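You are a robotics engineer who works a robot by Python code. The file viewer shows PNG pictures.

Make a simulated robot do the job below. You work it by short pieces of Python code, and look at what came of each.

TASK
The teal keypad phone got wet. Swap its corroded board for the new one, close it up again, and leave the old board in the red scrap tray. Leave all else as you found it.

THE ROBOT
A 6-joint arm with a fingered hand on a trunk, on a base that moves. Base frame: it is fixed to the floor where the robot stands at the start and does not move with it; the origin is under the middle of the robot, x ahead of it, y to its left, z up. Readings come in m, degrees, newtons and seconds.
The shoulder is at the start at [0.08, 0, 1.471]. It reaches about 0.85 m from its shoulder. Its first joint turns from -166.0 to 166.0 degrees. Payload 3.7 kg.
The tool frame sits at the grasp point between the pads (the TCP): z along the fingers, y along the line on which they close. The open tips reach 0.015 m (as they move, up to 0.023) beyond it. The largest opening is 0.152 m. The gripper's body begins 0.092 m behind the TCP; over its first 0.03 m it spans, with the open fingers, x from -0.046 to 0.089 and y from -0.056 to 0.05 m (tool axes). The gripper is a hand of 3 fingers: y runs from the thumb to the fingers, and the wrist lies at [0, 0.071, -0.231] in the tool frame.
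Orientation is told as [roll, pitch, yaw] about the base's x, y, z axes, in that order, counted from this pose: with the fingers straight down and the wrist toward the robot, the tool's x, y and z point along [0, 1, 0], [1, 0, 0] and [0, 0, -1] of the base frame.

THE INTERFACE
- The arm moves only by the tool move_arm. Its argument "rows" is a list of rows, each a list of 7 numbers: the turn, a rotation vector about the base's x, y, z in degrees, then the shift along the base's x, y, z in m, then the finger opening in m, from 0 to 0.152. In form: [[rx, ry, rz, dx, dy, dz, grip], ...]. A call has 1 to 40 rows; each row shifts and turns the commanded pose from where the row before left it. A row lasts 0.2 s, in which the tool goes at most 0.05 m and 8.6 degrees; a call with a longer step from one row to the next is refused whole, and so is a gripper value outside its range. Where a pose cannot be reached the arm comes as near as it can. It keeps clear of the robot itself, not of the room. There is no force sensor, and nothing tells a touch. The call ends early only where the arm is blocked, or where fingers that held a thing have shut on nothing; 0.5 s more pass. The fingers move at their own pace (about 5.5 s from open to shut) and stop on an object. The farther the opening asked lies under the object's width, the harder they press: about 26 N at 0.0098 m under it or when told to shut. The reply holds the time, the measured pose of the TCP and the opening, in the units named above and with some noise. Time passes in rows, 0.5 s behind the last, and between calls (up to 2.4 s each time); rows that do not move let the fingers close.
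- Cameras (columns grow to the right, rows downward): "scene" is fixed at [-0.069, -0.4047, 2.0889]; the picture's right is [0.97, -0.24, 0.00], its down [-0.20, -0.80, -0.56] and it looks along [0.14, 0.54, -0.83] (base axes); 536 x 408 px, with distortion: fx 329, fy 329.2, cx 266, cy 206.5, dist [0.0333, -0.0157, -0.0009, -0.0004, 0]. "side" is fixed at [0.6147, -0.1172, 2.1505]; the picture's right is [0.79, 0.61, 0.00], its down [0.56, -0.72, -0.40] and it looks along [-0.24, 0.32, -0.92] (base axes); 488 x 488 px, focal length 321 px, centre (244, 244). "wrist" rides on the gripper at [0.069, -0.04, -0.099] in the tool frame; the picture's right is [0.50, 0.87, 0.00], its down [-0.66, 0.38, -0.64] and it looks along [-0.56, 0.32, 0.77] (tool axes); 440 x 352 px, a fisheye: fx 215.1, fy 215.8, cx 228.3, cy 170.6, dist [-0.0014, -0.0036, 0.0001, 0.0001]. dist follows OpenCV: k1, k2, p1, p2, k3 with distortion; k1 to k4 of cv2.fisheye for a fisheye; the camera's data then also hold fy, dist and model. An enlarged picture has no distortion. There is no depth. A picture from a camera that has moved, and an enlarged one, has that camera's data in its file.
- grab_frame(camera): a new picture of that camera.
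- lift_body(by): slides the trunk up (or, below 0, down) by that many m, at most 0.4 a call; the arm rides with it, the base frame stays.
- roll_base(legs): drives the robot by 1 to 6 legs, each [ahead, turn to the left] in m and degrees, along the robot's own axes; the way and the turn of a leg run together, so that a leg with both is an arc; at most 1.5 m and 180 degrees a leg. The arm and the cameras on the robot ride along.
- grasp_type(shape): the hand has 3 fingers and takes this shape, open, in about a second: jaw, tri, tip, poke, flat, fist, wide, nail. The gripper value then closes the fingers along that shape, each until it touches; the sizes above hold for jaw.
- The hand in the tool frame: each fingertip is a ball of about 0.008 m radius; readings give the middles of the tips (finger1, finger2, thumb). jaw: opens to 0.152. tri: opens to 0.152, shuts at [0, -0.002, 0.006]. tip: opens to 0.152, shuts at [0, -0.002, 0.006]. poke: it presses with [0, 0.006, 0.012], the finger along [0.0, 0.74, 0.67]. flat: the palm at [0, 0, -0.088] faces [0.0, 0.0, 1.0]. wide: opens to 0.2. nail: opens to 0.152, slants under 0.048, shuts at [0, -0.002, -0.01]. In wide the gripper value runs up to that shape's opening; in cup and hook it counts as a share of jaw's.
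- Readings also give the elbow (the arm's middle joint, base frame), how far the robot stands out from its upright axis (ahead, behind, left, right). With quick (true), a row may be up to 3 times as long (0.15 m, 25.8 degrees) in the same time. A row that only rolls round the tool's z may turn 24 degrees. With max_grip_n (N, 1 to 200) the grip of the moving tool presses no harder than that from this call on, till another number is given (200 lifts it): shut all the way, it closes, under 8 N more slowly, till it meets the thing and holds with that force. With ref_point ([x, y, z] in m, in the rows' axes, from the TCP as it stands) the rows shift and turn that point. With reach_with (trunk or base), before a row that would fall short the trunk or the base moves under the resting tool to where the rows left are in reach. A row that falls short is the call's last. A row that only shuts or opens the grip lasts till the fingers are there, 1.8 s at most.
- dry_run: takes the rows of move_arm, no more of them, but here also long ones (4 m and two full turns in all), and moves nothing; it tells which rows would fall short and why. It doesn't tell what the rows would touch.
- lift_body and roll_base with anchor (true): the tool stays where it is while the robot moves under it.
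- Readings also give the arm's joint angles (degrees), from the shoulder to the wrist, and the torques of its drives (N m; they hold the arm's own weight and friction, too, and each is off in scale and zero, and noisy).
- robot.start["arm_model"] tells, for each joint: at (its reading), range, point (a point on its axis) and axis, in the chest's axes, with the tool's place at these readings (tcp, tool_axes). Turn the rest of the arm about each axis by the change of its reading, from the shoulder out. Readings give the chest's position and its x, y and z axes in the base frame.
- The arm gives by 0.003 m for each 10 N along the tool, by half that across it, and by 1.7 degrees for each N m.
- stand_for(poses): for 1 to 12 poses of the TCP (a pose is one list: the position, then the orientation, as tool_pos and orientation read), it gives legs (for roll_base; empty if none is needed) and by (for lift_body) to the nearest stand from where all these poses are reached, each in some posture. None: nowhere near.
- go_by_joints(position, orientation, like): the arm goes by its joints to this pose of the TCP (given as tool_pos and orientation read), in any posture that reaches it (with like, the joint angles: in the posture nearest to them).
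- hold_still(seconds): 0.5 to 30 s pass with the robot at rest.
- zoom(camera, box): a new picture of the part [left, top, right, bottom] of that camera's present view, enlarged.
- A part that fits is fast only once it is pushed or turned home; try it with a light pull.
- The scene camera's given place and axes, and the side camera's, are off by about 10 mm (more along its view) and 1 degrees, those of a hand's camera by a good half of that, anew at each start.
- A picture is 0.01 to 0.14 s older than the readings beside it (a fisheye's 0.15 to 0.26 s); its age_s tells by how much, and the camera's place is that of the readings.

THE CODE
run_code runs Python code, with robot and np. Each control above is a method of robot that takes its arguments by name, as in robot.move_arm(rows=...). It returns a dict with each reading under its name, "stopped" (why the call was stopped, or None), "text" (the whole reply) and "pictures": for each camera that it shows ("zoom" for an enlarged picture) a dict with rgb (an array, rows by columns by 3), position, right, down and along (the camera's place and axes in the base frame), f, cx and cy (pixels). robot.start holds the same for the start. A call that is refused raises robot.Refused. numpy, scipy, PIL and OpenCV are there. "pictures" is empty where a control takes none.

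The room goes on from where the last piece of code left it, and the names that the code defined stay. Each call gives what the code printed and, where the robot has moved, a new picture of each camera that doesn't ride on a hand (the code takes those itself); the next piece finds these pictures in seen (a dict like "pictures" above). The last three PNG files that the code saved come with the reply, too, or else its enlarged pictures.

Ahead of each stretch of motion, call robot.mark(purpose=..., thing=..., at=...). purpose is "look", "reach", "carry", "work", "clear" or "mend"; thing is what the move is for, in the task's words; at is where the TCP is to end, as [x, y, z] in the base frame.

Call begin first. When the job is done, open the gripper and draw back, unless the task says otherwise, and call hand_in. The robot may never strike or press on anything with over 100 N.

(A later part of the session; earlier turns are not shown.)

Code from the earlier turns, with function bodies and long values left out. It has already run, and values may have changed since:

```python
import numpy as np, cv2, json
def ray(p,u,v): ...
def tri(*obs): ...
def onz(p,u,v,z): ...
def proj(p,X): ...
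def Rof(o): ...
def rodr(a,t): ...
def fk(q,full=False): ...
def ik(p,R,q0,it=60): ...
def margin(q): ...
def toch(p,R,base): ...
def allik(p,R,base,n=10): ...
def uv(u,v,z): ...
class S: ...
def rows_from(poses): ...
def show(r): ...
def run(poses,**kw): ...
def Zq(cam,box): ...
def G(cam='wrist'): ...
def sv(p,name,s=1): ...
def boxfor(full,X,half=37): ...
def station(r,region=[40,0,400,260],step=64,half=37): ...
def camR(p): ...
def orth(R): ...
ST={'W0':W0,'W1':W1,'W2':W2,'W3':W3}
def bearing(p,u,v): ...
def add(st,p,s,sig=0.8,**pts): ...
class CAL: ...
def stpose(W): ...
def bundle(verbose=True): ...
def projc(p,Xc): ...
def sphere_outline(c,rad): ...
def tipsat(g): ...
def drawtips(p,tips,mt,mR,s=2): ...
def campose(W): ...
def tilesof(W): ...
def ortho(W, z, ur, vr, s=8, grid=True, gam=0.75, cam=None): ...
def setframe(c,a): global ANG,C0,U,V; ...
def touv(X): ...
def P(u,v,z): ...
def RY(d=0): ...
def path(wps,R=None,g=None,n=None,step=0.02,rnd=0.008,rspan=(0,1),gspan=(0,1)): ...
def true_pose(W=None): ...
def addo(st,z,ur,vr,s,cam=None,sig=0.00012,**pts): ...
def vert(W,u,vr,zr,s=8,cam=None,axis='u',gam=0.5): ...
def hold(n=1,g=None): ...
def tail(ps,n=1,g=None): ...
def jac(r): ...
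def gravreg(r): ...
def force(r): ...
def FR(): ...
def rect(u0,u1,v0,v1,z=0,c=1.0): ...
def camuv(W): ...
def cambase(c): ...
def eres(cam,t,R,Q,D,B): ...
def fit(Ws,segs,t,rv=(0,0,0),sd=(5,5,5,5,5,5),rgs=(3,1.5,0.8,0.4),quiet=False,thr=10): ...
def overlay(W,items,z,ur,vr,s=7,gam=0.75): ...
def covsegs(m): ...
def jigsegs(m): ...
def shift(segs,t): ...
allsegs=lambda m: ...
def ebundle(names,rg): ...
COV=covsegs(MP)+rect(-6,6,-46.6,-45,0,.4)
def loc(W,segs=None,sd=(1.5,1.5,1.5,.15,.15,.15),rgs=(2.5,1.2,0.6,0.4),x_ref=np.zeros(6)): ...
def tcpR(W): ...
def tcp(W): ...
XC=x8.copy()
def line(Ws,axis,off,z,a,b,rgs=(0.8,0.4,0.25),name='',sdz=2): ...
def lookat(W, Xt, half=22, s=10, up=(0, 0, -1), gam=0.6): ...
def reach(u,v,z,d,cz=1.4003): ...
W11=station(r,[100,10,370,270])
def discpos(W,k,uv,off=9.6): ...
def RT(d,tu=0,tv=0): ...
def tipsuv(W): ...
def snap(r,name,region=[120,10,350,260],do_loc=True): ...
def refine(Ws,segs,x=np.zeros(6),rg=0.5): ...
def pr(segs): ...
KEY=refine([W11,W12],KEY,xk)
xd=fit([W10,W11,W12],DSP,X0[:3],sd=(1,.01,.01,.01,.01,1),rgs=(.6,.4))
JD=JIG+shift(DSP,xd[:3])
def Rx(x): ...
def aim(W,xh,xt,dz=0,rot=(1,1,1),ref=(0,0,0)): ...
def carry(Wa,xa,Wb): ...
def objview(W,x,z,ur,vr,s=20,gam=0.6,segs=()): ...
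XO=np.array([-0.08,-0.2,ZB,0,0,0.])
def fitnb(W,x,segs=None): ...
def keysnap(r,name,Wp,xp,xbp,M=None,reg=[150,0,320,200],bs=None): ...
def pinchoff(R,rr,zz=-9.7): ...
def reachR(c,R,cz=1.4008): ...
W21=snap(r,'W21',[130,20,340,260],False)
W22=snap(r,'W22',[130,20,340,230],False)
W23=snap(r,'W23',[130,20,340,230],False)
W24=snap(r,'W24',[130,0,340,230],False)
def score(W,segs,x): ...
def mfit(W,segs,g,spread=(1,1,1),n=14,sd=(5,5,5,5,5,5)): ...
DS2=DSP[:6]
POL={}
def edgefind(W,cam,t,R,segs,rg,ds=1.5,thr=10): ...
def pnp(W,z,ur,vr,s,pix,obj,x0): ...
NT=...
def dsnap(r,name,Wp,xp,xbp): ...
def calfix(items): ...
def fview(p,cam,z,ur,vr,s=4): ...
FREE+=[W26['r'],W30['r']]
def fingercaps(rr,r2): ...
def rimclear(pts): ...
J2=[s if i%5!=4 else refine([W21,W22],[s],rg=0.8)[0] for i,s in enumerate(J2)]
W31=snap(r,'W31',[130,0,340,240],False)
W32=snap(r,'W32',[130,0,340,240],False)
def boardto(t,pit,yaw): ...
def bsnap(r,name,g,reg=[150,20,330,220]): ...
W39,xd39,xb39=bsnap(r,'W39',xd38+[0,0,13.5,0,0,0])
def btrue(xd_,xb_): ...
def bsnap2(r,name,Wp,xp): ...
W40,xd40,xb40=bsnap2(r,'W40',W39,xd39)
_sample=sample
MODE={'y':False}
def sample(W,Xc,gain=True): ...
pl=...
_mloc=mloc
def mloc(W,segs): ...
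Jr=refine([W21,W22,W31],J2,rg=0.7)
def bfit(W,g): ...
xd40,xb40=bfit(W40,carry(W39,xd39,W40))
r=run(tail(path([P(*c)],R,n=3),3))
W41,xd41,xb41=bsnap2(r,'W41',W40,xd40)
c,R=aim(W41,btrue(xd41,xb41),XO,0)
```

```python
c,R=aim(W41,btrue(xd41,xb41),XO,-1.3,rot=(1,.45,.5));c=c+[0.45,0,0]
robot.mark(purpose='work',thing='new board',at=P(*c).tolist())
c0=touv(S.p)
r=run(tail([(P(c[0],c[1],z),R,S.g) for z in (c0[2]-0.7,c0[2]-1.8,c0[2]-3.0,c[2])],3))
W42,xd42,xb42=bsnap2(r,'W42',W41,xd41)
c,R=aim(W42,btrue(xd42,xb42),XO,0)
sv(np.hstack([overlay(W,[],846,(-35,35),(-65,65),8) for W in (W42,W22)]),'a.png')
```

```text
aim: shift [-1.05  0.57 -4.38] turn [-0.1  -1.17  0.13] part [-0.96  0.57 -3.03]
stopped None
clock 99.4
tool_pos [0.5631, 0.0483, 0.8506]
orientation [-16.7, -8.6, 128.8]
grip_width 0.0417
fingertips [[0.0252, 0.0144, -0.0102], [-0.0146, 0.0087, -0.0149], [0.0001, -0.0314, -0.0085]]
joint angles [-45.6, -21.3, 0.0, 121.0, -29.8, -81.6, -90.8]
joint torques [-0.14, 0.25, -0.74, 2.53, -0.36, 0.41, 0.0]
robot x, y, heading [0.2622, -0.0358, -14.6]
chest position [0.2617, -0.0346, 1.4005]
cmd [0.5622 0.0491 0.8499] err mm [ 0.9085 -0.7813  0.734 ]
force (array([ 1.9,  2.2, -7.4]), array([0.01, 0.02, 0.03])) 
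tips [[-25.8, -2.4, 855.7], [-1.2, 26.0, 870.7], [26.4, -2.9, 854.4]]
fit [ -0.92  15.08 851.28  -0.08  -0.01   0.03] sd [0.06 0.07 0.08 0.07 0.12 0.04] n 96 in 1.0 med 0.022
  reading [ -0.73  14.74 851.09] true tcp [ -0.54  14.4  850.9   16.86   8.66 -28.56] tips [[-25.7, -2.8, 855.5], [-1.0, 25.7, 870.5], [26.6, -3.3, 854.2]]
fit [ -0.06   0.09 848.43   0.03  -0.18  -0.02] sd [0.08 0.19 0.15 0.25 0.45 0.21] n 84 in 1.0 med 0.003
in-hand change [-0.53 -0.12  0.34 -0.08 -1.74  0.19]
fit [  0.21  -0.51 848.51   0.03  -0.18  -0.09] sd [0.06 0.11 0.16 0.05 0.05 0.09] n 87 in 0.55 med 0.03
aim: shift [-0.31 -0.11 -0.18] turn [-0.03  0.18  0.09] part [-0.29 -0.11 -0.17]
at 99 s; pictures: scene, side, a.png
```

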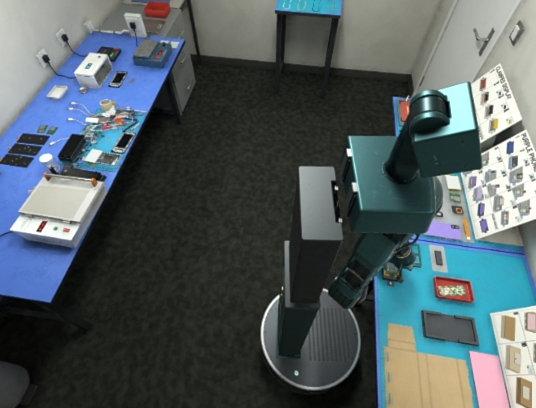

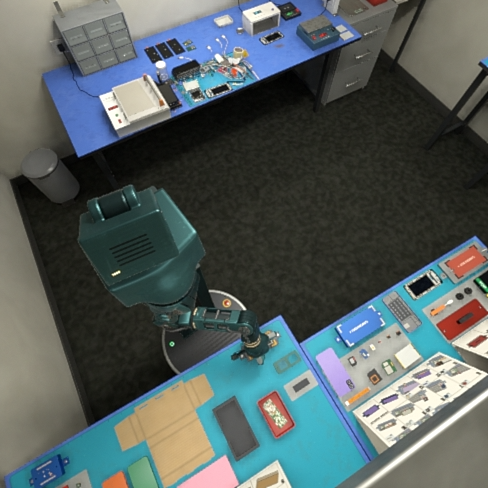

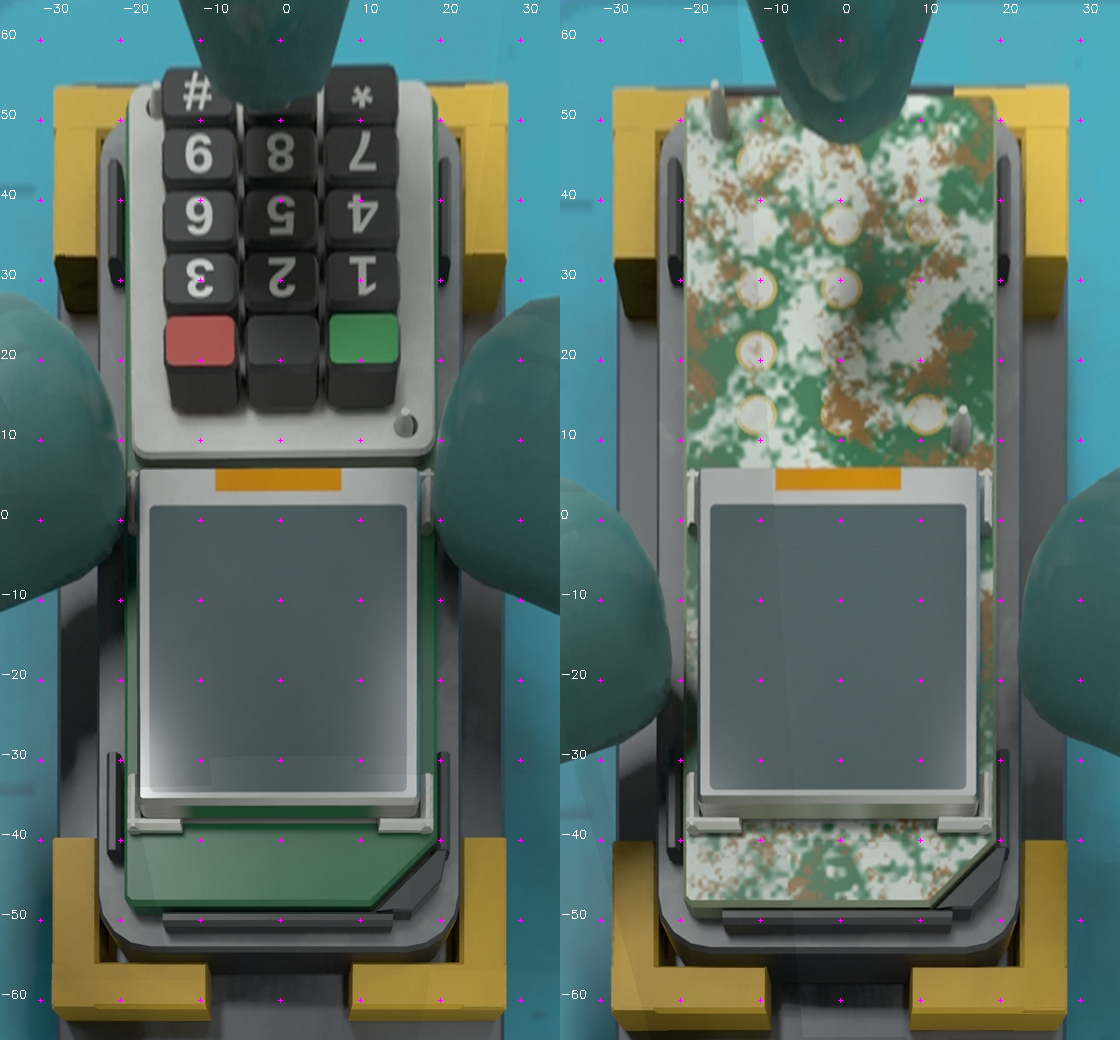

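```python
for W in (W23,W24):mloc(W,J2)
def patch(W,z,ur,vr,s=10):
    im=ortho(W,z/1e3,ur,vr,s,grid=False,cam=cambase(camuv(W))).astype(np.float32).mean(2);im=cv2.GaussianBlur(im,(0,0),1.5)-cv2.GaussianBlur(im,(0,0),12);return im
def reg(Wa,Wb,z,ur,vr):
    a=patch(Wa,z,ur,vr);b=patch(Wb,z,(ur[0]-2,ur[1]+2),(vr[0]-2,vr[1]+2));m=cv2.matchTemplate(b,a,cv2.TM_CCOEFF_NORMED);m=cv2.resize(m,None,fx=5,fy=5,interpolation=cv2.INTER_CUBIC);_,mx,_,l=cv2.minMaxLoc(m)
    return round((l[0]-2)/50-2,2),round(2-(l[1]-2)/50,2),round(mx,2)
for n in ('W12','W14','W22','W23','W24','W31','W32'):
    print(n,'board',reg(W21,ST[n],848.3,(-16,8),(-47.5,-42)),'shell rib',reg(W21,ST[n],846.5,(-18,-10),(-53,-50)),'yellow',reg(W21,ST[n],842.8,(-14,-6),(-58,-52.5)))
print(force(W32['r']))
x23=fit(W23,DS2,xd[:3]+[-.6,0,0],rgs=(.7,.5,.3))
sv(np.hstack([overlay(W,[],847,(-25,25),(-58,-28),13) for W in (W21,W32)]),'a.png')
```

```text
fit [  0.88  -1.84 854.24   0.04   0.02   0.06] sd [0.06 0.09 0.1  0.07 0.11 0.04] n 96 in 1.0 med 0.021
  reading [  0.87  -2.81 853.15] true tcp [  0.87  -3.78 852.07  14.37   7.35 -29.31] tips [[-24.0, -20.0, 857.4], [-0.0, -8.3, 866.5], [23.2, -19.1, 859.2]]
fit [  0.24  -2.22 873.07   0.08  -0.01   0.18] sd [0.09 0.08 0.12 0.08 0.12 0.04] n 92 in 1.0 med 0.033
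  reading [  0.53  -2.35 872.19] true tcp [  0.82  -2.48 871.31  14.3    7.32 -29.3 ] tips [[-24.1, -18.9, 877.6], [-0.1, -7.0, 885.7], [23.1, -17.7, 878.5]]
W12 board (-0.08, 0.32, 0.97) shell rib (-0.24, 0.86, 0.62) yellow (0.04, -0.36, 0.83)
W14 board (0.04, 0.18, 0.96) shell rib (-0.36, 0.76, 0.66) yellow (-2.04, -0.66, 0.37)
W22 board (0.02, -0.02, 0.94) shell rib (0.04, -0.06, 0.93) yellow (0.02, -0.04, 0.97)
W23 board (-0.54, 0.46, 0.95) shell rib (0.0, 0.06, 0.9) yellow (0.04, -0.04, 0.98)
W24 board (-0.58, 0.46, 0.96) shell rib (-0.1, 0.16, 0.86) yellow (-0.06, -0.08, 0.97)
W31 board (-0.52, 0.46, 0.96) shell rib (-0.02, 0.18, 0.92) yellow (-0.04, -0.16, 0.94)
W32 board (0.04, 0.38, 0.96) shell rib (0.04, 0.14, 0.94) yellow (0.02, -0.16, 0.93)
(array([-0.8,  0.5, -2.1]), array([ 0.04, -0.04,  0.04]))
fit [ -0.82   0.26 848.41  -0.06  -0.13   0.36] sd [0.08 0.23 0.17 0.23 0.43 0.21] n 84 in 0.99 med 0.005
at 99 s; pictures: a.png
```

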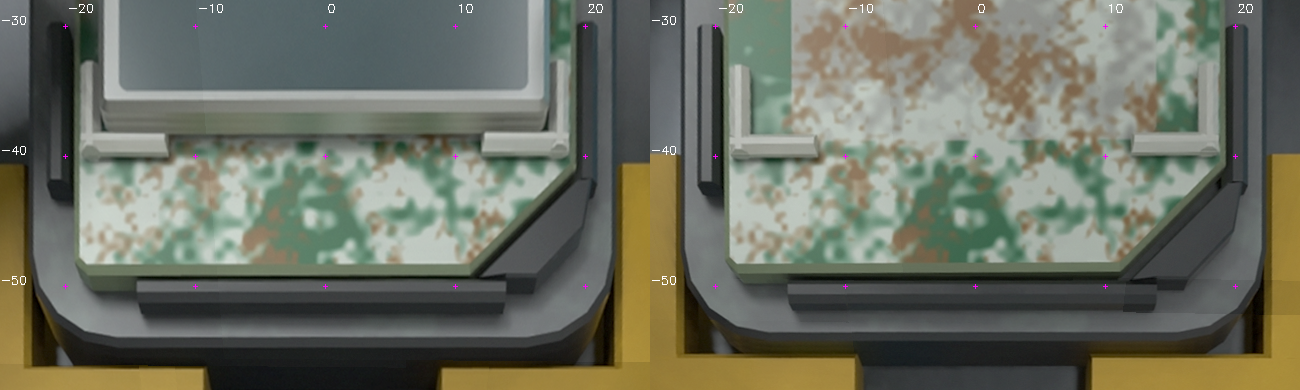

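```python
c=touv(S.p)
robot.mark(purpose='clear',thing='new board',at=P(12,22,886).tolist())
ps=[(P(c[0],c[1],c[2]+dz),S.R,g) for dz,g in ((0.8,0.037),(1.4,0.041),(1.6,0.045),(1.6,0.049),(1.6,0.049),(1.6,0.049))]
r=run(ps);W43,xd43,xb43=bsnap2(r,'W43',W42,xd42)
tp=tipsuv(W43)
if tp[2,0]-tp[0,0]>54:
    r=run(tail(path([P(c[0],c[1],870),P(12,22,886)],RT(-30.5,15,-0.7),step=0.012),2));FREE.append(r)
    W44=snap(r,'W44',[60,0,340,220],False);mloc(W44,J2);xd44=mfit(W44,DS2,xd43,spread=(.5,.5,.5),n=5);xk44=mfit(W44,KEY,xd43,spread=(.5,.5,.5),n=5)
    sv(np.hstack([overlay(W,[],849.5,(-30,30),(-60,60),9) for W in (W44,W11)]),'a.png')
```

```text
stopped None
clock 102.9
tool_pos [0.5634, 0.0477, 0.8507]
orientation [-16.9, -8.7, 128.9]
grip_width 0.0404
fingertips [[0.0277, 0.0165, -0.0095], [-0.0183, 0.0093, -0.0155], [-0.0006, -0.0295, -0.0105]]
joint angles [-45.4, -21.4, 0.0, 121.0, -29.6, -81.2, -91.0]
joint torques [-0.35, -0.78, -0.72, 3.49, -0.53, 0.06, -0.05]
robot x, y, heading [0.2622, -0.0358, -14.6]
chest position [0.2631, -0.0334, 1.4002]
cmd [0.5622 0.0491 0.8515] err mm [ 1.2085 -1.3813 -0.766 ]
force (array([-0.5, -0.5, -2.7]), array([ 0.08, -0.1 , -0.05])) 
tips [[-27.2, -2.9, 853.8], [1.7, 29.5, 871.6], [26.8, -1.7, 856.0]]
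fit [  1.66  15.44 850.3   -0.07  -0.03   0.02] sd [0.05 0.07 0.08 0.07 0.12 0.04] n 96 in 1.0 med 0.017
  reading [  0.95  15.11 850.31] true tcp [  0.24  14.79 850.32  16.94   8.74 -28.45] tips [[-27.9, -3.2, 853.8], [1.0, 29.1, 871.7], [26.1, -2.0, 855.9]]
fit [ -0.56  -0.28 848.44   0.06  -0.13  -0.09] sd [0.08 0.19 0.15 0.25 0.45 0.21] n 84 in 1.0 med 0.004
in-hand change [-1.31 -0.76  0.63 -0.07  0.03 -0.16]
fit [ -0.36  -0.95 848.56   0.06  -0.13  -0.08] sd [0.06 0.12 0.16 0.05 0.05 0.1 ] n 90 in 0.51 med 0.093
at 103 s; pictures: scene, side, 890_zoom.png, 891_zoom.png, 892_zoom.png
```

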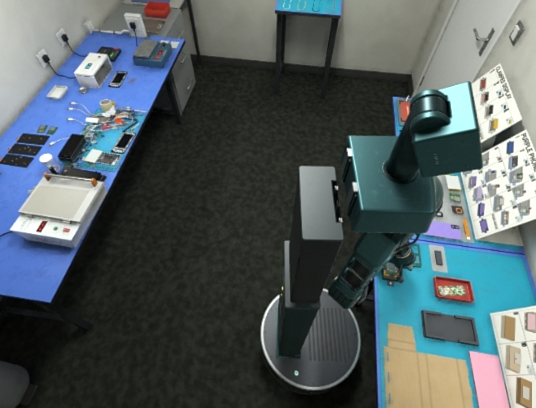

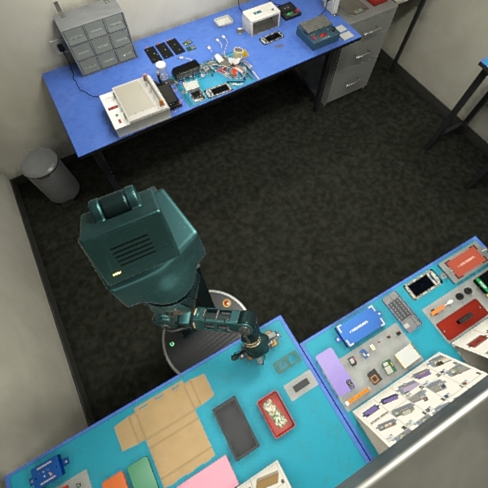

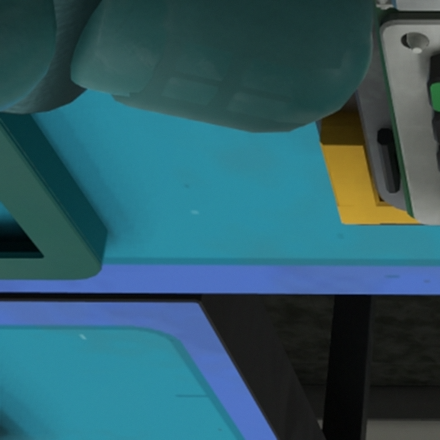

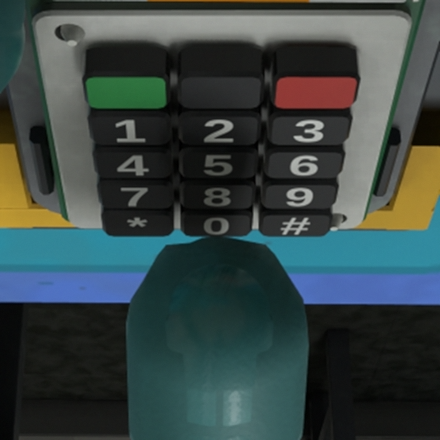

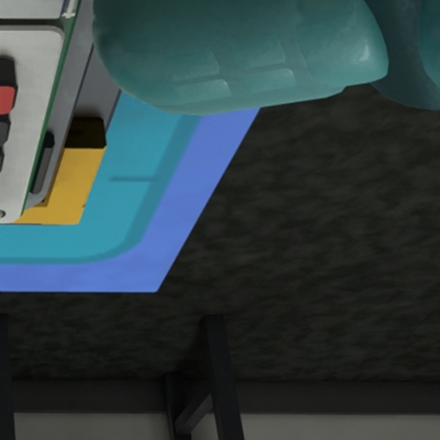

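```python
c=touv(S.p)
r=run([(P(c[0],c[1],c[2]+dz),S.R,g) for dz,g in ((0.5,0.054),(1.2,0.054),(1.6,0.054))]+[(P(c[0],c[1],c[2]+1.6),S.R,0.054)]*2)
W43,xd43,xb43=bsnap2(r,'W43',W42,xd42)
sv(lookat(W43,(10,-6,-3),45,11),'b.png')
```

```text
stopped None
clock 105.0
tool_pos [0.5619, 0.0486, 0.8515]
orientation [-16.7, -8.9, 128.9]
grip_width 0.0544
fingertips [[0.038, 0.0218, -0.002], [-0.0297, 0.018, -0.0058], [-0.0004, -0.0344, -0.0069]]
joint angles [-45.7, -21.3, 0.0, 121.2, -29.6, -81.8, -90.9]
joint torques [-0.61, -0.13, -0.68, 3.97, -0.64, 0.31, 0.02]
robot x, y, heading [0.2622, -0.0358, -14.6]
chest position [0.2633, -0.0332, 1.4]
cmd [0.5622 0.0491 0.8531] err mm [-0.2915 -0.4813 -1.566 ]
force (array([ 0. ,  0.1, -1.8]), array([ 0.05, -0.16, -0.03])) 
tips [[-38.4, -5.9, 846.5], [-1.7, 46.7, 868.7], [29.4, -2.3, 853.4]]
fit [ -2.34  15.56 849.85  -0.16   0.09   0.07] sd [0.06 0.07 0.09 0.07 0.12 0.04] n 96 in 1.0 med 0.026
  reading [ -0.66  15.73 852.01] true tcp [  1.02  15.9  854.18  16.86   8.87 -28.4 ] tips [[-36.7, -5.7, 848.5], [0.0, 46.8, 871.0], [31.1, -2.2, 855.5]]
fit [  1.64  -4.2  856.17  -0.63  -0.69  -0.08] sd [0.12 0.25 0.23 0.46 0.58 0.3 ] n 60 in 0.98 med 0.02
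in-hand change [ 0.11 -5.79  4.49 -0.76 -0.68 -0.22]
fit [  1.96  -5.88 856.13  -0.61  -0.69   0.01] sd [0.06 0.11 0.16 0.05 0.05 0.1 ] n 80 in 0.78 med 0.047
at 105 s; pictures: scene, side, b.png
```

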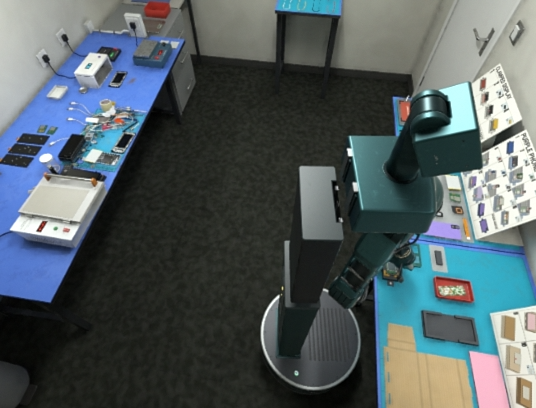

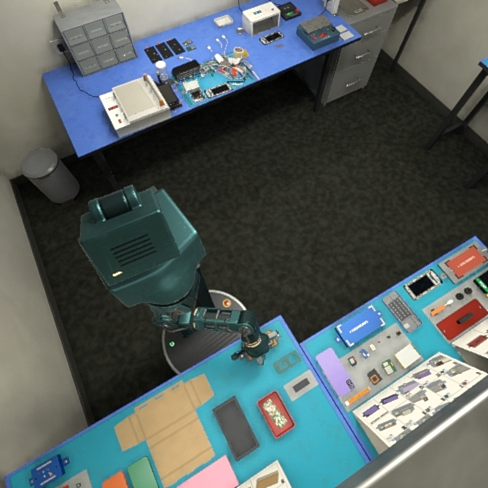

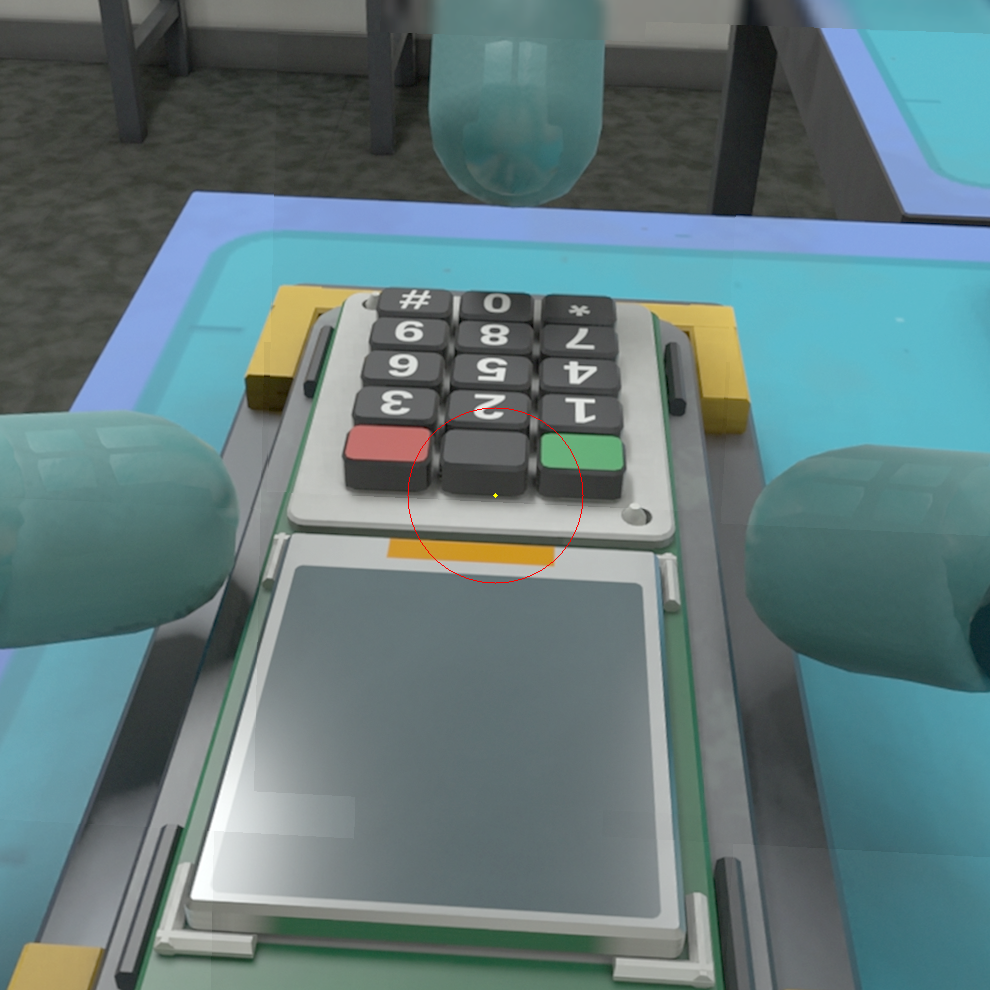

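```python
xd43=mfit(W43,DS2,XO,spread=(.5,.5,.5),n=5)
c=touv(S.p)
r=run(tail(path([P(c[0],c[1],872),P(14,24,888)],RT(-30.5,15,-0.7),step=0.012),3));FREE.append(r)
W44=snap(r,'W44',[60,0,340,220],False);mloc(W44,J2);xd44=mfit(W44,DS2,XO,spread=(.5,.5,.5),n=5);xk44=mfit(W44,KEY,XO,spread=(.5,.5,.5),n=5)
sv(np.hstack([overlay(W,[],849.5,(-30,30),(-60,60),9) for W in (W44,W11)]),'a.png')
```

```text
fit [ -0.5   -0.3  848.44   0.02  -0.08  -0.08] sd [0.08 0.19 0.16 0.26 0.47 0.21] n 84 in 1.0 med 0.004
stopped None
clock 106.8
tool_pos [0.5782, 0.051, 0.8859]
orientation [-13.5, -6.9, 127.5]
grip_width 0.055
fingertips [[0.0306, 0.0183, -0.0062], [-0.0297, 0.018, -0.0058], [-0.0004, -0.0344, -0.0069]]
joint angles [-46.9, -15.8, 0.0, 125.4, -32.1, -93.4, -96.2]
joint torques [-0.08, 1.69, -0.87, 3.92, -0.55, 0.27, -0.04]
robot x, y, heading [0.2622, -0.0358, -14.6]
chest position [0.2633, -0.0334, 1.4002]
cmd [0.5795 0.0512 0.888 ] err mm [-1.264  -0.1641 -2.1   ]
force (array([ 0.5,  0.3, -1. ]), array([-0.02,  0.04,  0.01])) 
tips [[-17.9, 5.5, 888.5], [12.9, 55.5, 902.3], [43.2, 5.1, 890.2]]
fit [ 14.19  23.59 888.08   0.01  -0.01   0.  ] sd [0.13 0.12 0.14 0.1  0.14 0.05] n 69 in 0.96 med 0.015
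  reading [ 13.44  23.53 887.57] true tcp [ 12.69  23.47 887.05  13.7    6.91 -29.71] tips [[-18.7, 5.5, 888.0], [12.1, 55.4, 901.8], [42.4, 5.1, 889.7]]
fit [ -0.67  -0.21 848.46   0.2   -0.25  -0.05] sd [0.1  0.17 0.24 0.45 0.7  0.2 ] n 84 in 1.0 med 0.005
fit [ -0.09  -0.61 848.45   0.15   0.03   0.79] sd [0.08 0.25 0.34 0.21 0.38 0.24] n 110 in 1.0 med 0.02
at 107 s; pictures: scene, side, a.png
```

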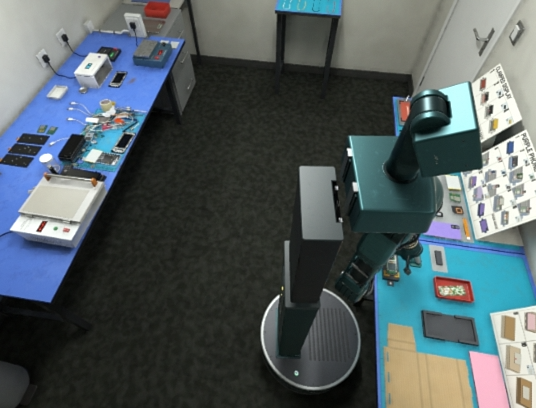

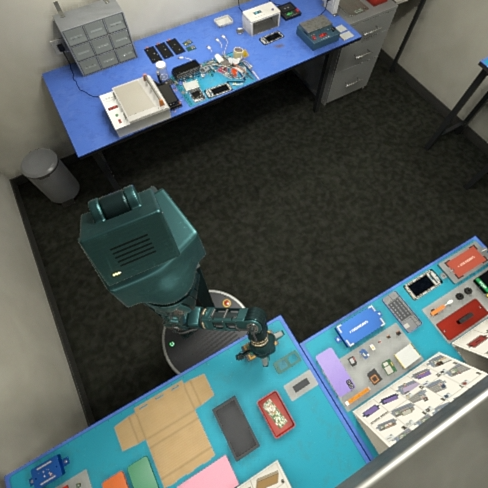

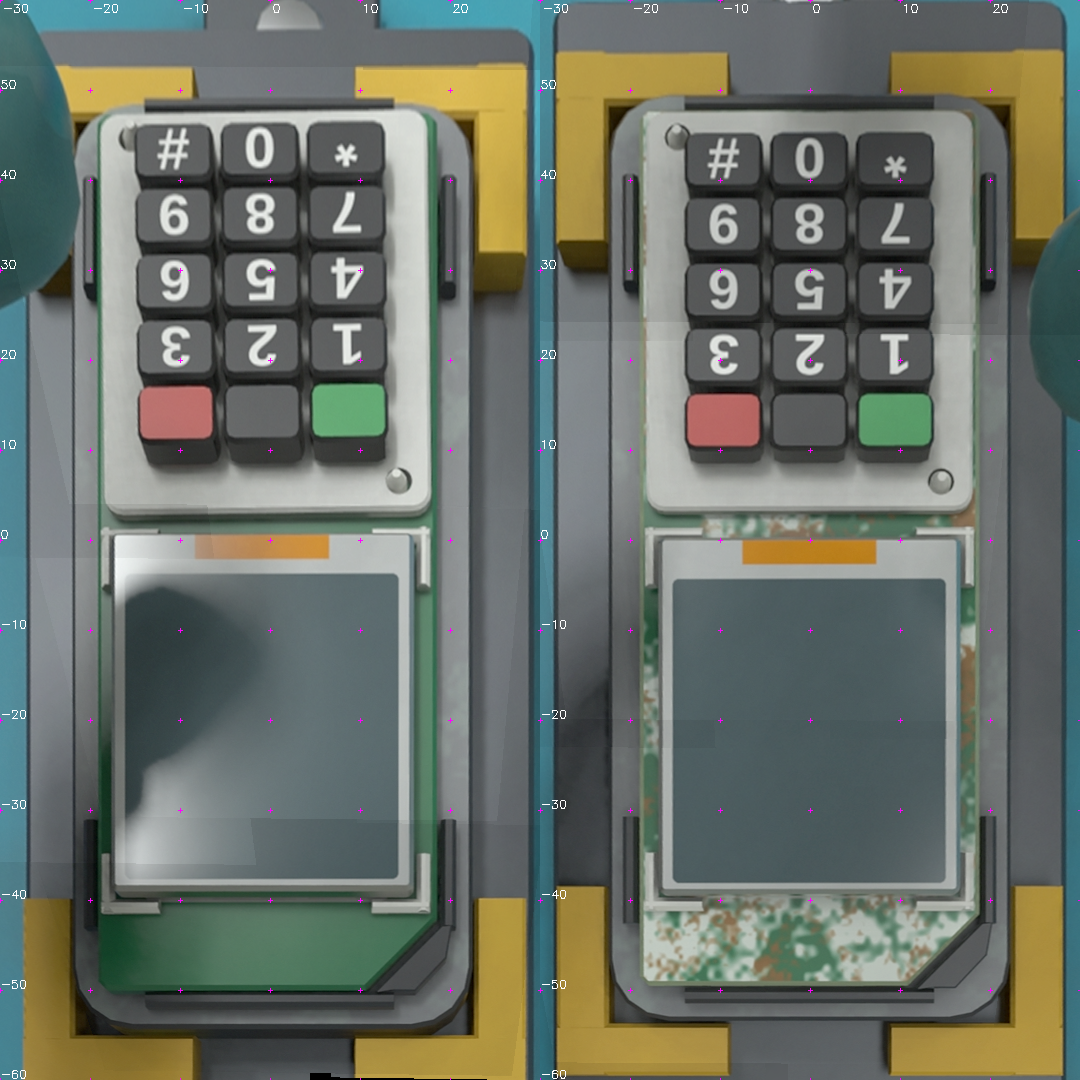

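```python
xc44=fit(W44,COV,XC[:3],XC[3:],sd=(2,2,.3,.1,.1,1),rgs=(1.5,.8,.4))
RC=RT(-30.2,14,-0.5);cC=XC[:3]+[0,-2,3.2]-pinchoff(RC,33.5,6);print(cC,reachR(cC,RC))
robot.mark(purpose='reach',thing='teal keypad phone front cover',at=P(*cC).tolist())
r=robot.grasp_type(shape='jaw');S.g=r['grip_width']
ps=[(p,R,0.068) for p,R,g in path([P(cC[0]-8,cC[1]-5,884),P(cC[0],cC[1],866),P(cC[0],cC[1],cC[2]+9)],RC,n=12)]
r=run(tail(ps,3));FREE.append(r)
W45=snap(r,'W45',[140,0,420,230],False);xc45=mfit(W45,COV,XC,spread=(1.2,1.2,1.2),n=8)
print(tipsuv(W45)-xc45[:3],tcpR(W45)[0]+pinchoff(RC,33.5,6)-xc45[:3])
sv(W45['full'],'a.png',2)
```

```text
fit [104.93  60.45 828.59  -0.1   -0.36  -0.03] sd [0.13 0.17 0.18 0.07 0.09 0.11] n 202 in 0.74 med 0.064
[105.6398  73.416  841.2795] ([-38, 0, 100, -30, -82, -100], 33, np.float64(0.0))
stopped None
clock 111.0
tool_pos [0.6834, 0.0594, 0.8497]
orientation [-12.5, -6.7, 127.6]
grip_width 0.0682
fingertips [[0.0367, 0.021, 0.0047], [-0.0358, 0.0208, 0.0052], [-0.0004, -0.0429, 0.0055]]
joint angles [-37.9, 0.3, 0.0, 102.0, -29.9, -83.4, -100.5]
joint torques [-0.35, 5.2, -0.74, 4.46, -0.56, 0.24, -0.07]
robot x, y, heading [0.2622, -0.0358, -14.6]
chest position [0.2633, -0.0333, 1.4002]
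cmd [0.6831 0.0612 0.8503] err mm [ 0.3065 -1.8004 -0.5795]
force (array([-0.6, -0.3,  0.4]), array([ 0.04, -0.09,  0.02])) 
tips [[69.6, 54.1, 840.2], [106.4, 114.7, 855.4], [143.5, 53.9, 840.2]]
fit [104.45  61.51 828.41  -0.13  -0.28   0.28] sd [0.03 0.08 0.09 0.08 0.29 0.05] n 330 in 0.9 med 0.032
[[-34.8475  -7.4148  11.7919]
 [  1.9525  53.1852  26.9919]
 [ 39.0525  -7.6148  11.7919]] [ 1.7436 -3.0305 12.0152]
at 111 s; pictures: scene, side, a.png
```

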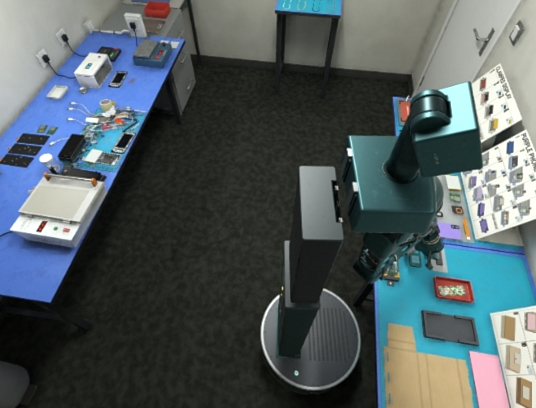

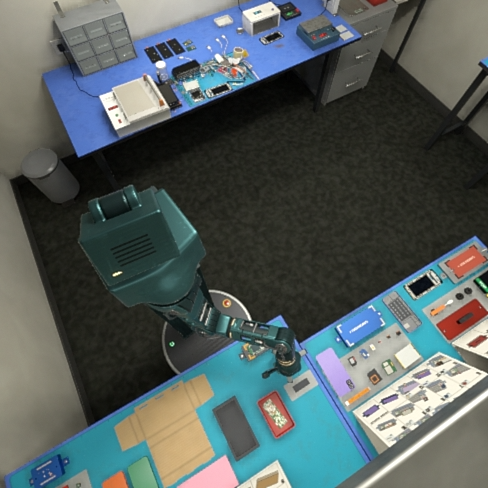

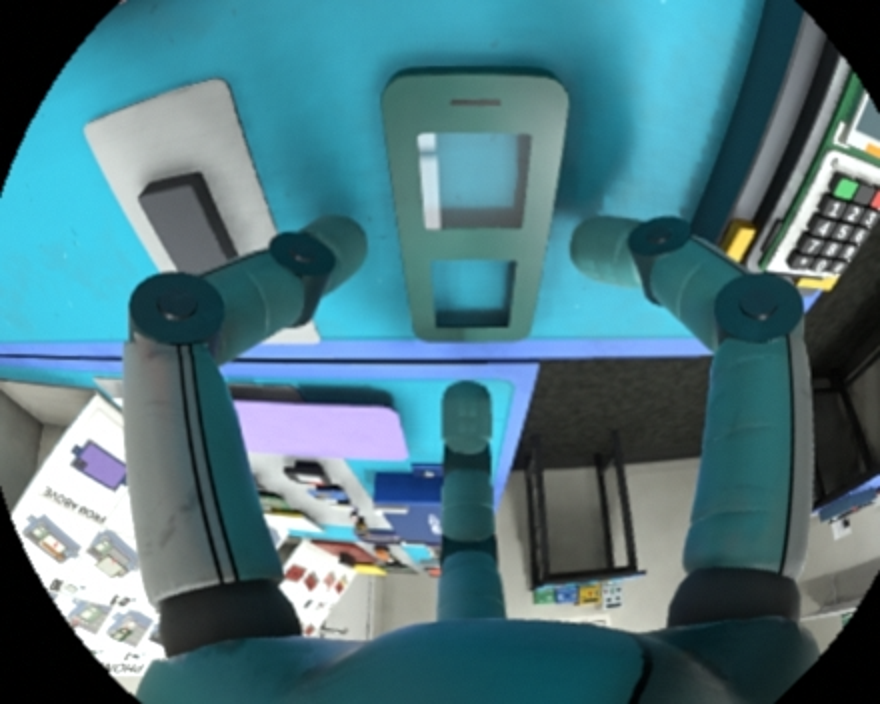

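```python
c=touv(S.p)+[-1.7,0.8,-9.2]
ps=path([P(*c)],RT(-30.2,14,-0.5),0.061,n=4)
r=run(ps+[(ps[-1][0],ps[-1][1],g) for g in (0.056,0.050,0.044,0.040,0.040,0.040)],max_grip_n=12)
W46=snap(r,'W46',[140,0,330,230],False);xc46=mfit(W46,COV,xc45,spread=(1.2,1.2,1.2),n=8)
print(tipsuv(W46)-xc46[:3]);sv(lookat(W46,(12,-7,6),45,11),'b.png');sv(Zq('scene',[392,232,440,276]),'c.png',2)
```

```text
stopped None
clock 114.0
tool_pos [0.6829, 0.0625, 0.8425]
orientation [-12.6, -6.3, 127.5]
grip_width 0.0422
fingertips [[0.025, 0.0143, 0.0055], [-0.011, 0.0071, 0.0011], [0.0001, -0.0292, 0.0048]]
joint angles [-38.5, 0.3, 0.0, 100.4, -30.5, -82.2, -99.1]
joint torques [-0.57, 4.14, -0.79, 2.94, -0.22, 0.2, 0.01]
robot x, y, heading [0.2622, -0.0358, -14.6]
chest position [0.2617, -0.0334, 1.4006]
cmd [0.6818 0.0626 0.8411] err mm [ 1.0636 -0.0968  1.4205]
force (array([-0. ,  1.2, -5.2]), array([ 0.03, -0.05, -0.04])) 
tips [[79.7, 61.6, 833.1], [104.0, 87.0, 844.4], [129.8, 60.8, 834.4]]
fit [105.72  61.99 827.36  -0.12   0.08  -0.24] sd [0.03 0.09 0.11 0.11 0.33 0.06] n 290 in 0.86 med 0.064
[[-26.022   -0.3906   5.7447]
 [ -1.722   25.0094  17.0447]
 [ 24.078   -1.1906   7.0447]]
at 114 s; pictures: scene, side, b.png, c.png
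```

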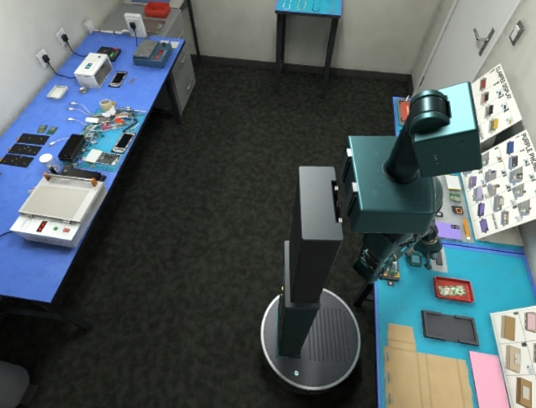

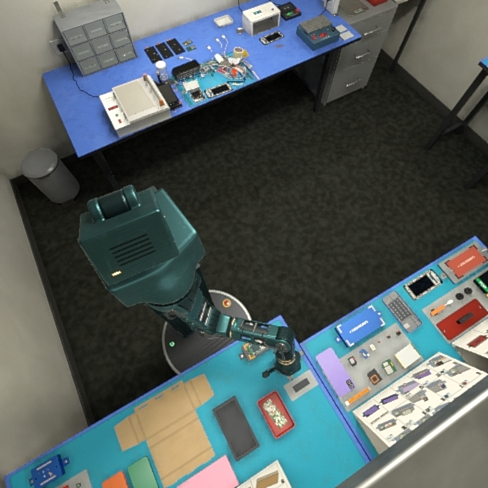

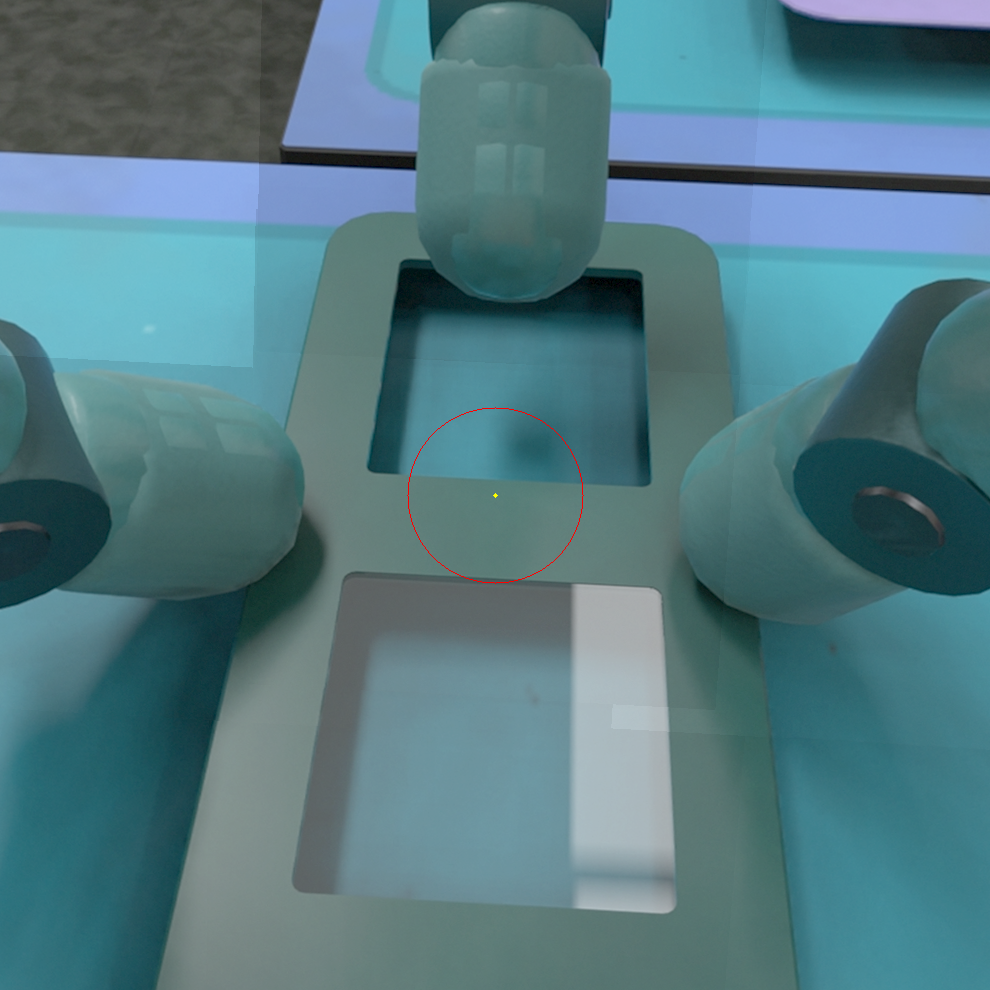

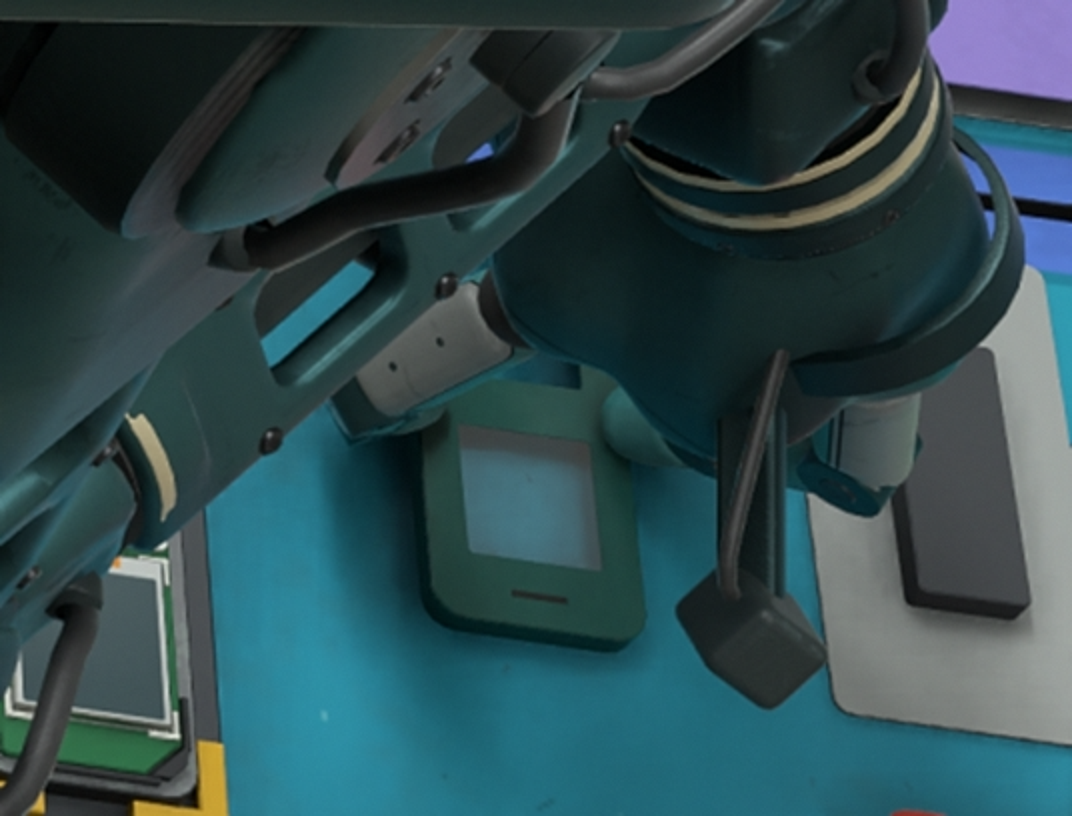

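```python
c=touv(S.p)
robot.mark(purpose='mend',thing='teal keypad phone front cover',at=P(c[0]+.5,c[1],c[2]-2.5).tolist())
r=run([(P(c[0]+.5,c[1],c[2]+dz),S.R,g) for dz,g in ((0.8,0.048),(1.4,0.056),(1.5,0.064),(1.4,0.064),(1.0,0.064),(0,0.064),(-1.2,0.064),(-2.0,0.064),(-2.0,0.064),(-2.0,0.064),(-2.0,0.064))])
W47=snap(r,'W47',[140,0,330,230],False)
COV2=COV[:8]+[COV[9],COV[10],COV[11]]+COV[12:]
xc47=mfit(W47,COV,xc46,spread=(1.2,1.2,1.2),n=8)
print(tipsuv(W47)-xc47[:3],tcpR(W47)[0]+pinchoff(RC,33.5,6)-xc47[:3]);sv(lookat(W47,(12,-7,6),45,11),'b.png');sv(objview(W47,xc47,0,(-30,30),(-62,60),8,segs=COV),'a.png')
```

```text
stopped None
clock 117.2
tool_pos [0.6831, 0.0613, 0.8407]
orientation [-12.5, -6.7, 127.3]
grip_width 0.0638
fingertips [[0.0338, 0.0205, 0.0055], [-0.0356, 0.0197, 0.0068], [-0.0001, -0.0401, 0.0058]]
joint angles [-38.0, 0.5, 0.0, 99.9, -30.0, -82.0, -99.4]
joint torques [0.36, 3.3, -0.92, 2.07, -0.67, -0.17, -0.33]
robot x, y, heading [0.2622, -0.0358, -14.6]
chest position [0.2619, -0.0329, 1.4006]
cmd [0.6823 0.0624 0.8391] err mm [ 0.8027 -1.103   1.6205]
force (array([ 1.1, -1.1, -6.7]), array([-0.03,  0.07,  0.08])) 
tips [[72.1, 59.1, 830.9], [108.1, 116.9, 844.5], [141.5, 57.4, 831.0]]
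fit [106.77  61.22 827.93   0.42  -0.29  -0.36] sd [0.04 0.07 0.09 0.1  0.43 0.05] n 252 in 0.85 med 0.038
[[-34.6653  -2.1223   2.9741]
 [  1.3347  55.6777  16.5741]
 [ 34.7347  -3.8223   3.0741]] [ 0.1333 -0.2287  3.376 ]
at 117 s; pictures: scene, side, b.png, a.png
```

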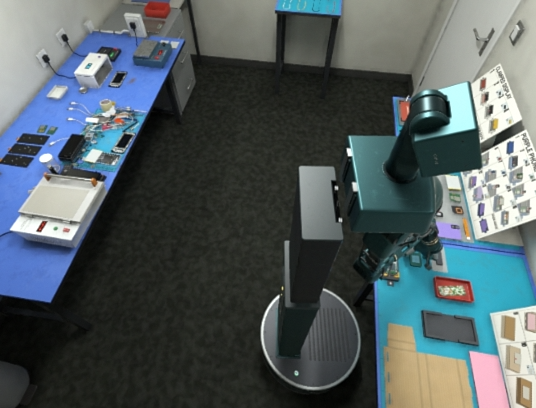

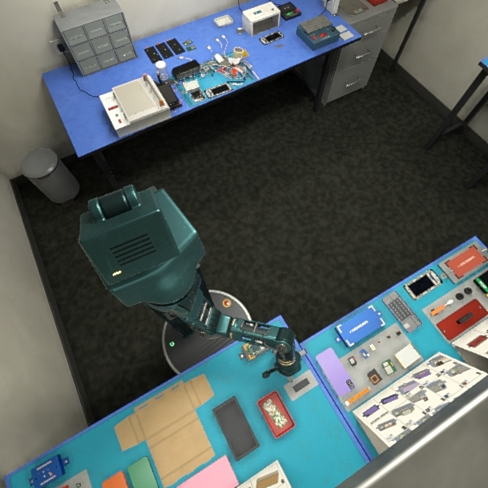

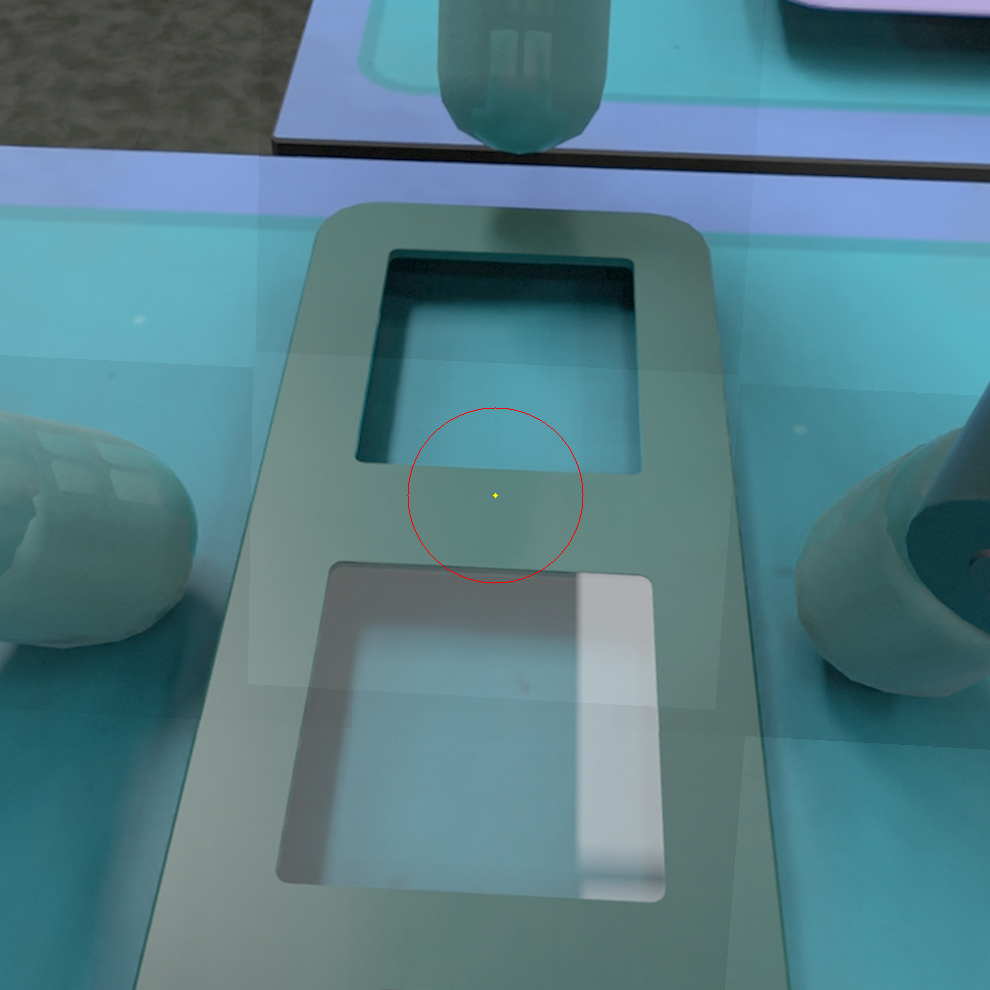

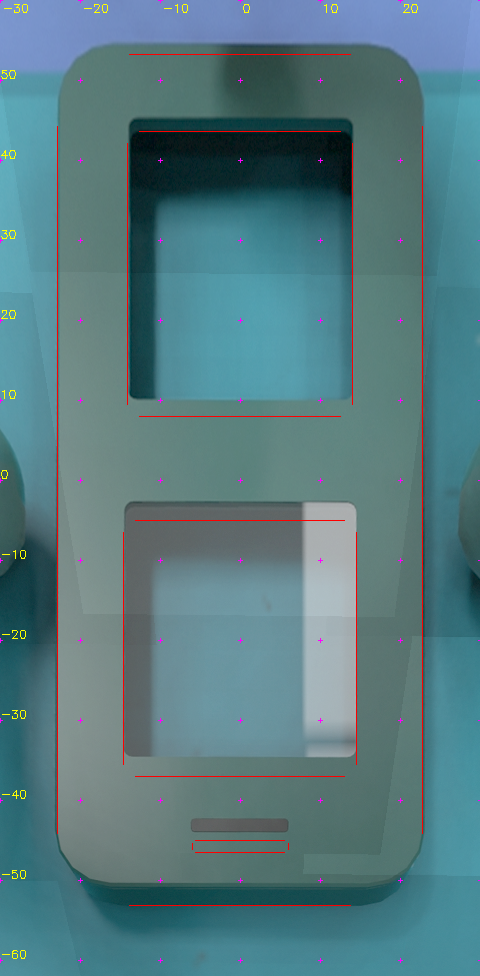

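```python
pl=[(0,-1,0),(0,1,0),(-1,0,0),(1,0,0)]
COV2=[COV[0]]+COV[4:8]+[COV[9],COV[10],COV[11]]+COV[12:]+COV[1:4]
POL[id(COV2)]=[(0,0,0)]+[pl[0],(0,0,0),pl[2],pl[3]]+[(0,0,0)]*3+pl+[(0,0,0)]*3
del COV2[2];del POL[id(COV2)][2]
xc47=mfit(W47,COV2,xc47+[0,2.4,0,-.4,0,0],spread=(.5,.7,.5),n=6)
RC=RT(-30.8,16,-0.5);cC=xc47[:3]+[0,-2.0,6.7]-pinchoff(RC,33.3,-7.5);print(cC)
c=touv(S.p)
r=run(path([P(c[0],c[1]+2,880)],RC,step=0.015));FREE.append(r)
r=robot.grasp_type(shape='nail');S.g=r['grip_width']
robot.mark(purpose='reach',thing='teal keypad phone front cover',at=P(*cC).tolist())
ps=[(p,R,0.057) for p,R,g in path([P(cC[0],cC[1],cC[2]+10)],RC,n=14)]
r=run(tail(ps,3));FREE.append(r)
W48=snap(r,'W48',[140,0,330,230],False);xc48=mfit(W48,COV2,xc47,spread=(1.2,1.2,1.2),n=12)
print(tipsuv(W48)-xc48[:3],tcpR(W48)[0]+pinchoff(RC,33.3,-7.5)-xc48[:3]);sv(lookat(W48,(12,-7,0),45,11),'b.png');sv(objview(W48,xc48,0,(-30,30),(-62,60),8,segs=COV2),'a.png')
```

```text
fit [106.84  63.7  827.7   -0.16  -0.18  -0.47] sd [0.03 0.08 0.09 0.08 0.31 0.05] n 290 in 0.91 med 0.025
[107.1178  79.7702 831.7772]
stopped None
clock 118.5
tool_pos [0.6814, 0.0638, 0.8774]
orientation [-13.9, -7.9, 127.4]
grip_width 0.0627
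fingertips [[0.0348, 0.02, 0.0072], [-0.0356, 0.0197, 0.0068], [-0.0001, -0.0401, 0.0058]]
joint angles [-37.4, 0.3, 0.0, 108.2, -28.1, -88.0, -102.8]
joint torques [-0.7, 6.05, -0.88, 4.49, -0.54, 0.18, -0.11]
robot x, y, heading [0.2622, -0.0358, -14.6]
chest position [0.2631, -0.0327, 1.4]
cmd [0.6831 0.0642 0.88  ] err mm [-1.6725 -0.4467 -2.6   ]
stopped None
clock 122.9
tool_pos [0.6878, 0.0652, 0.839]
orientation [-13.9, -7.9, 127.4]
grip_width 0.0569
fingertips [[0.0316, 0.0182, -0.004], [-0.0312, 0.0174, -0.0049], [-0.0001, -0.0355, -0.0044]]
joint angles [-37.2, 0.6, 0.0, 99.5, -28.4, -80.4, -99.1]
joint torques [-0.28, 6.0, -0.74, 4.61, -0.54, 0.22, -0.03]
robot x, y, heading [0.2622, -0.0358, -14.6]
chest position [0.2632, -0.0326, 1.4]
cmd [0.6869 0.0665 0.8418] err mm [ 0.8813 -1.2852 -2.7772]
force (array([-0.3, -0.1,  0.9]), array([-0.02,  0.01, -0.03])) 
tips [[76.5, 60.8, 839.2], [109.3, 112.0, 855.0], [138.9, 60.4, 839.7]]
fit [105.27  62.05 828.4   -0.1   -0.15  -0.34] sd [0.03 0.08 0.09 0.08 0.31 0.05] n 285 in 0.88 med 0.029
[[-28.7696  -1.2512  10.8004]
 [  4.0304  49.9488  26.6004]
 [ 33.6304  -1.6512  11.3004]] [ 2.7521 -1.1066 14.6256]
at 123 s; pictures: scene, side, b.png, a.png
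```

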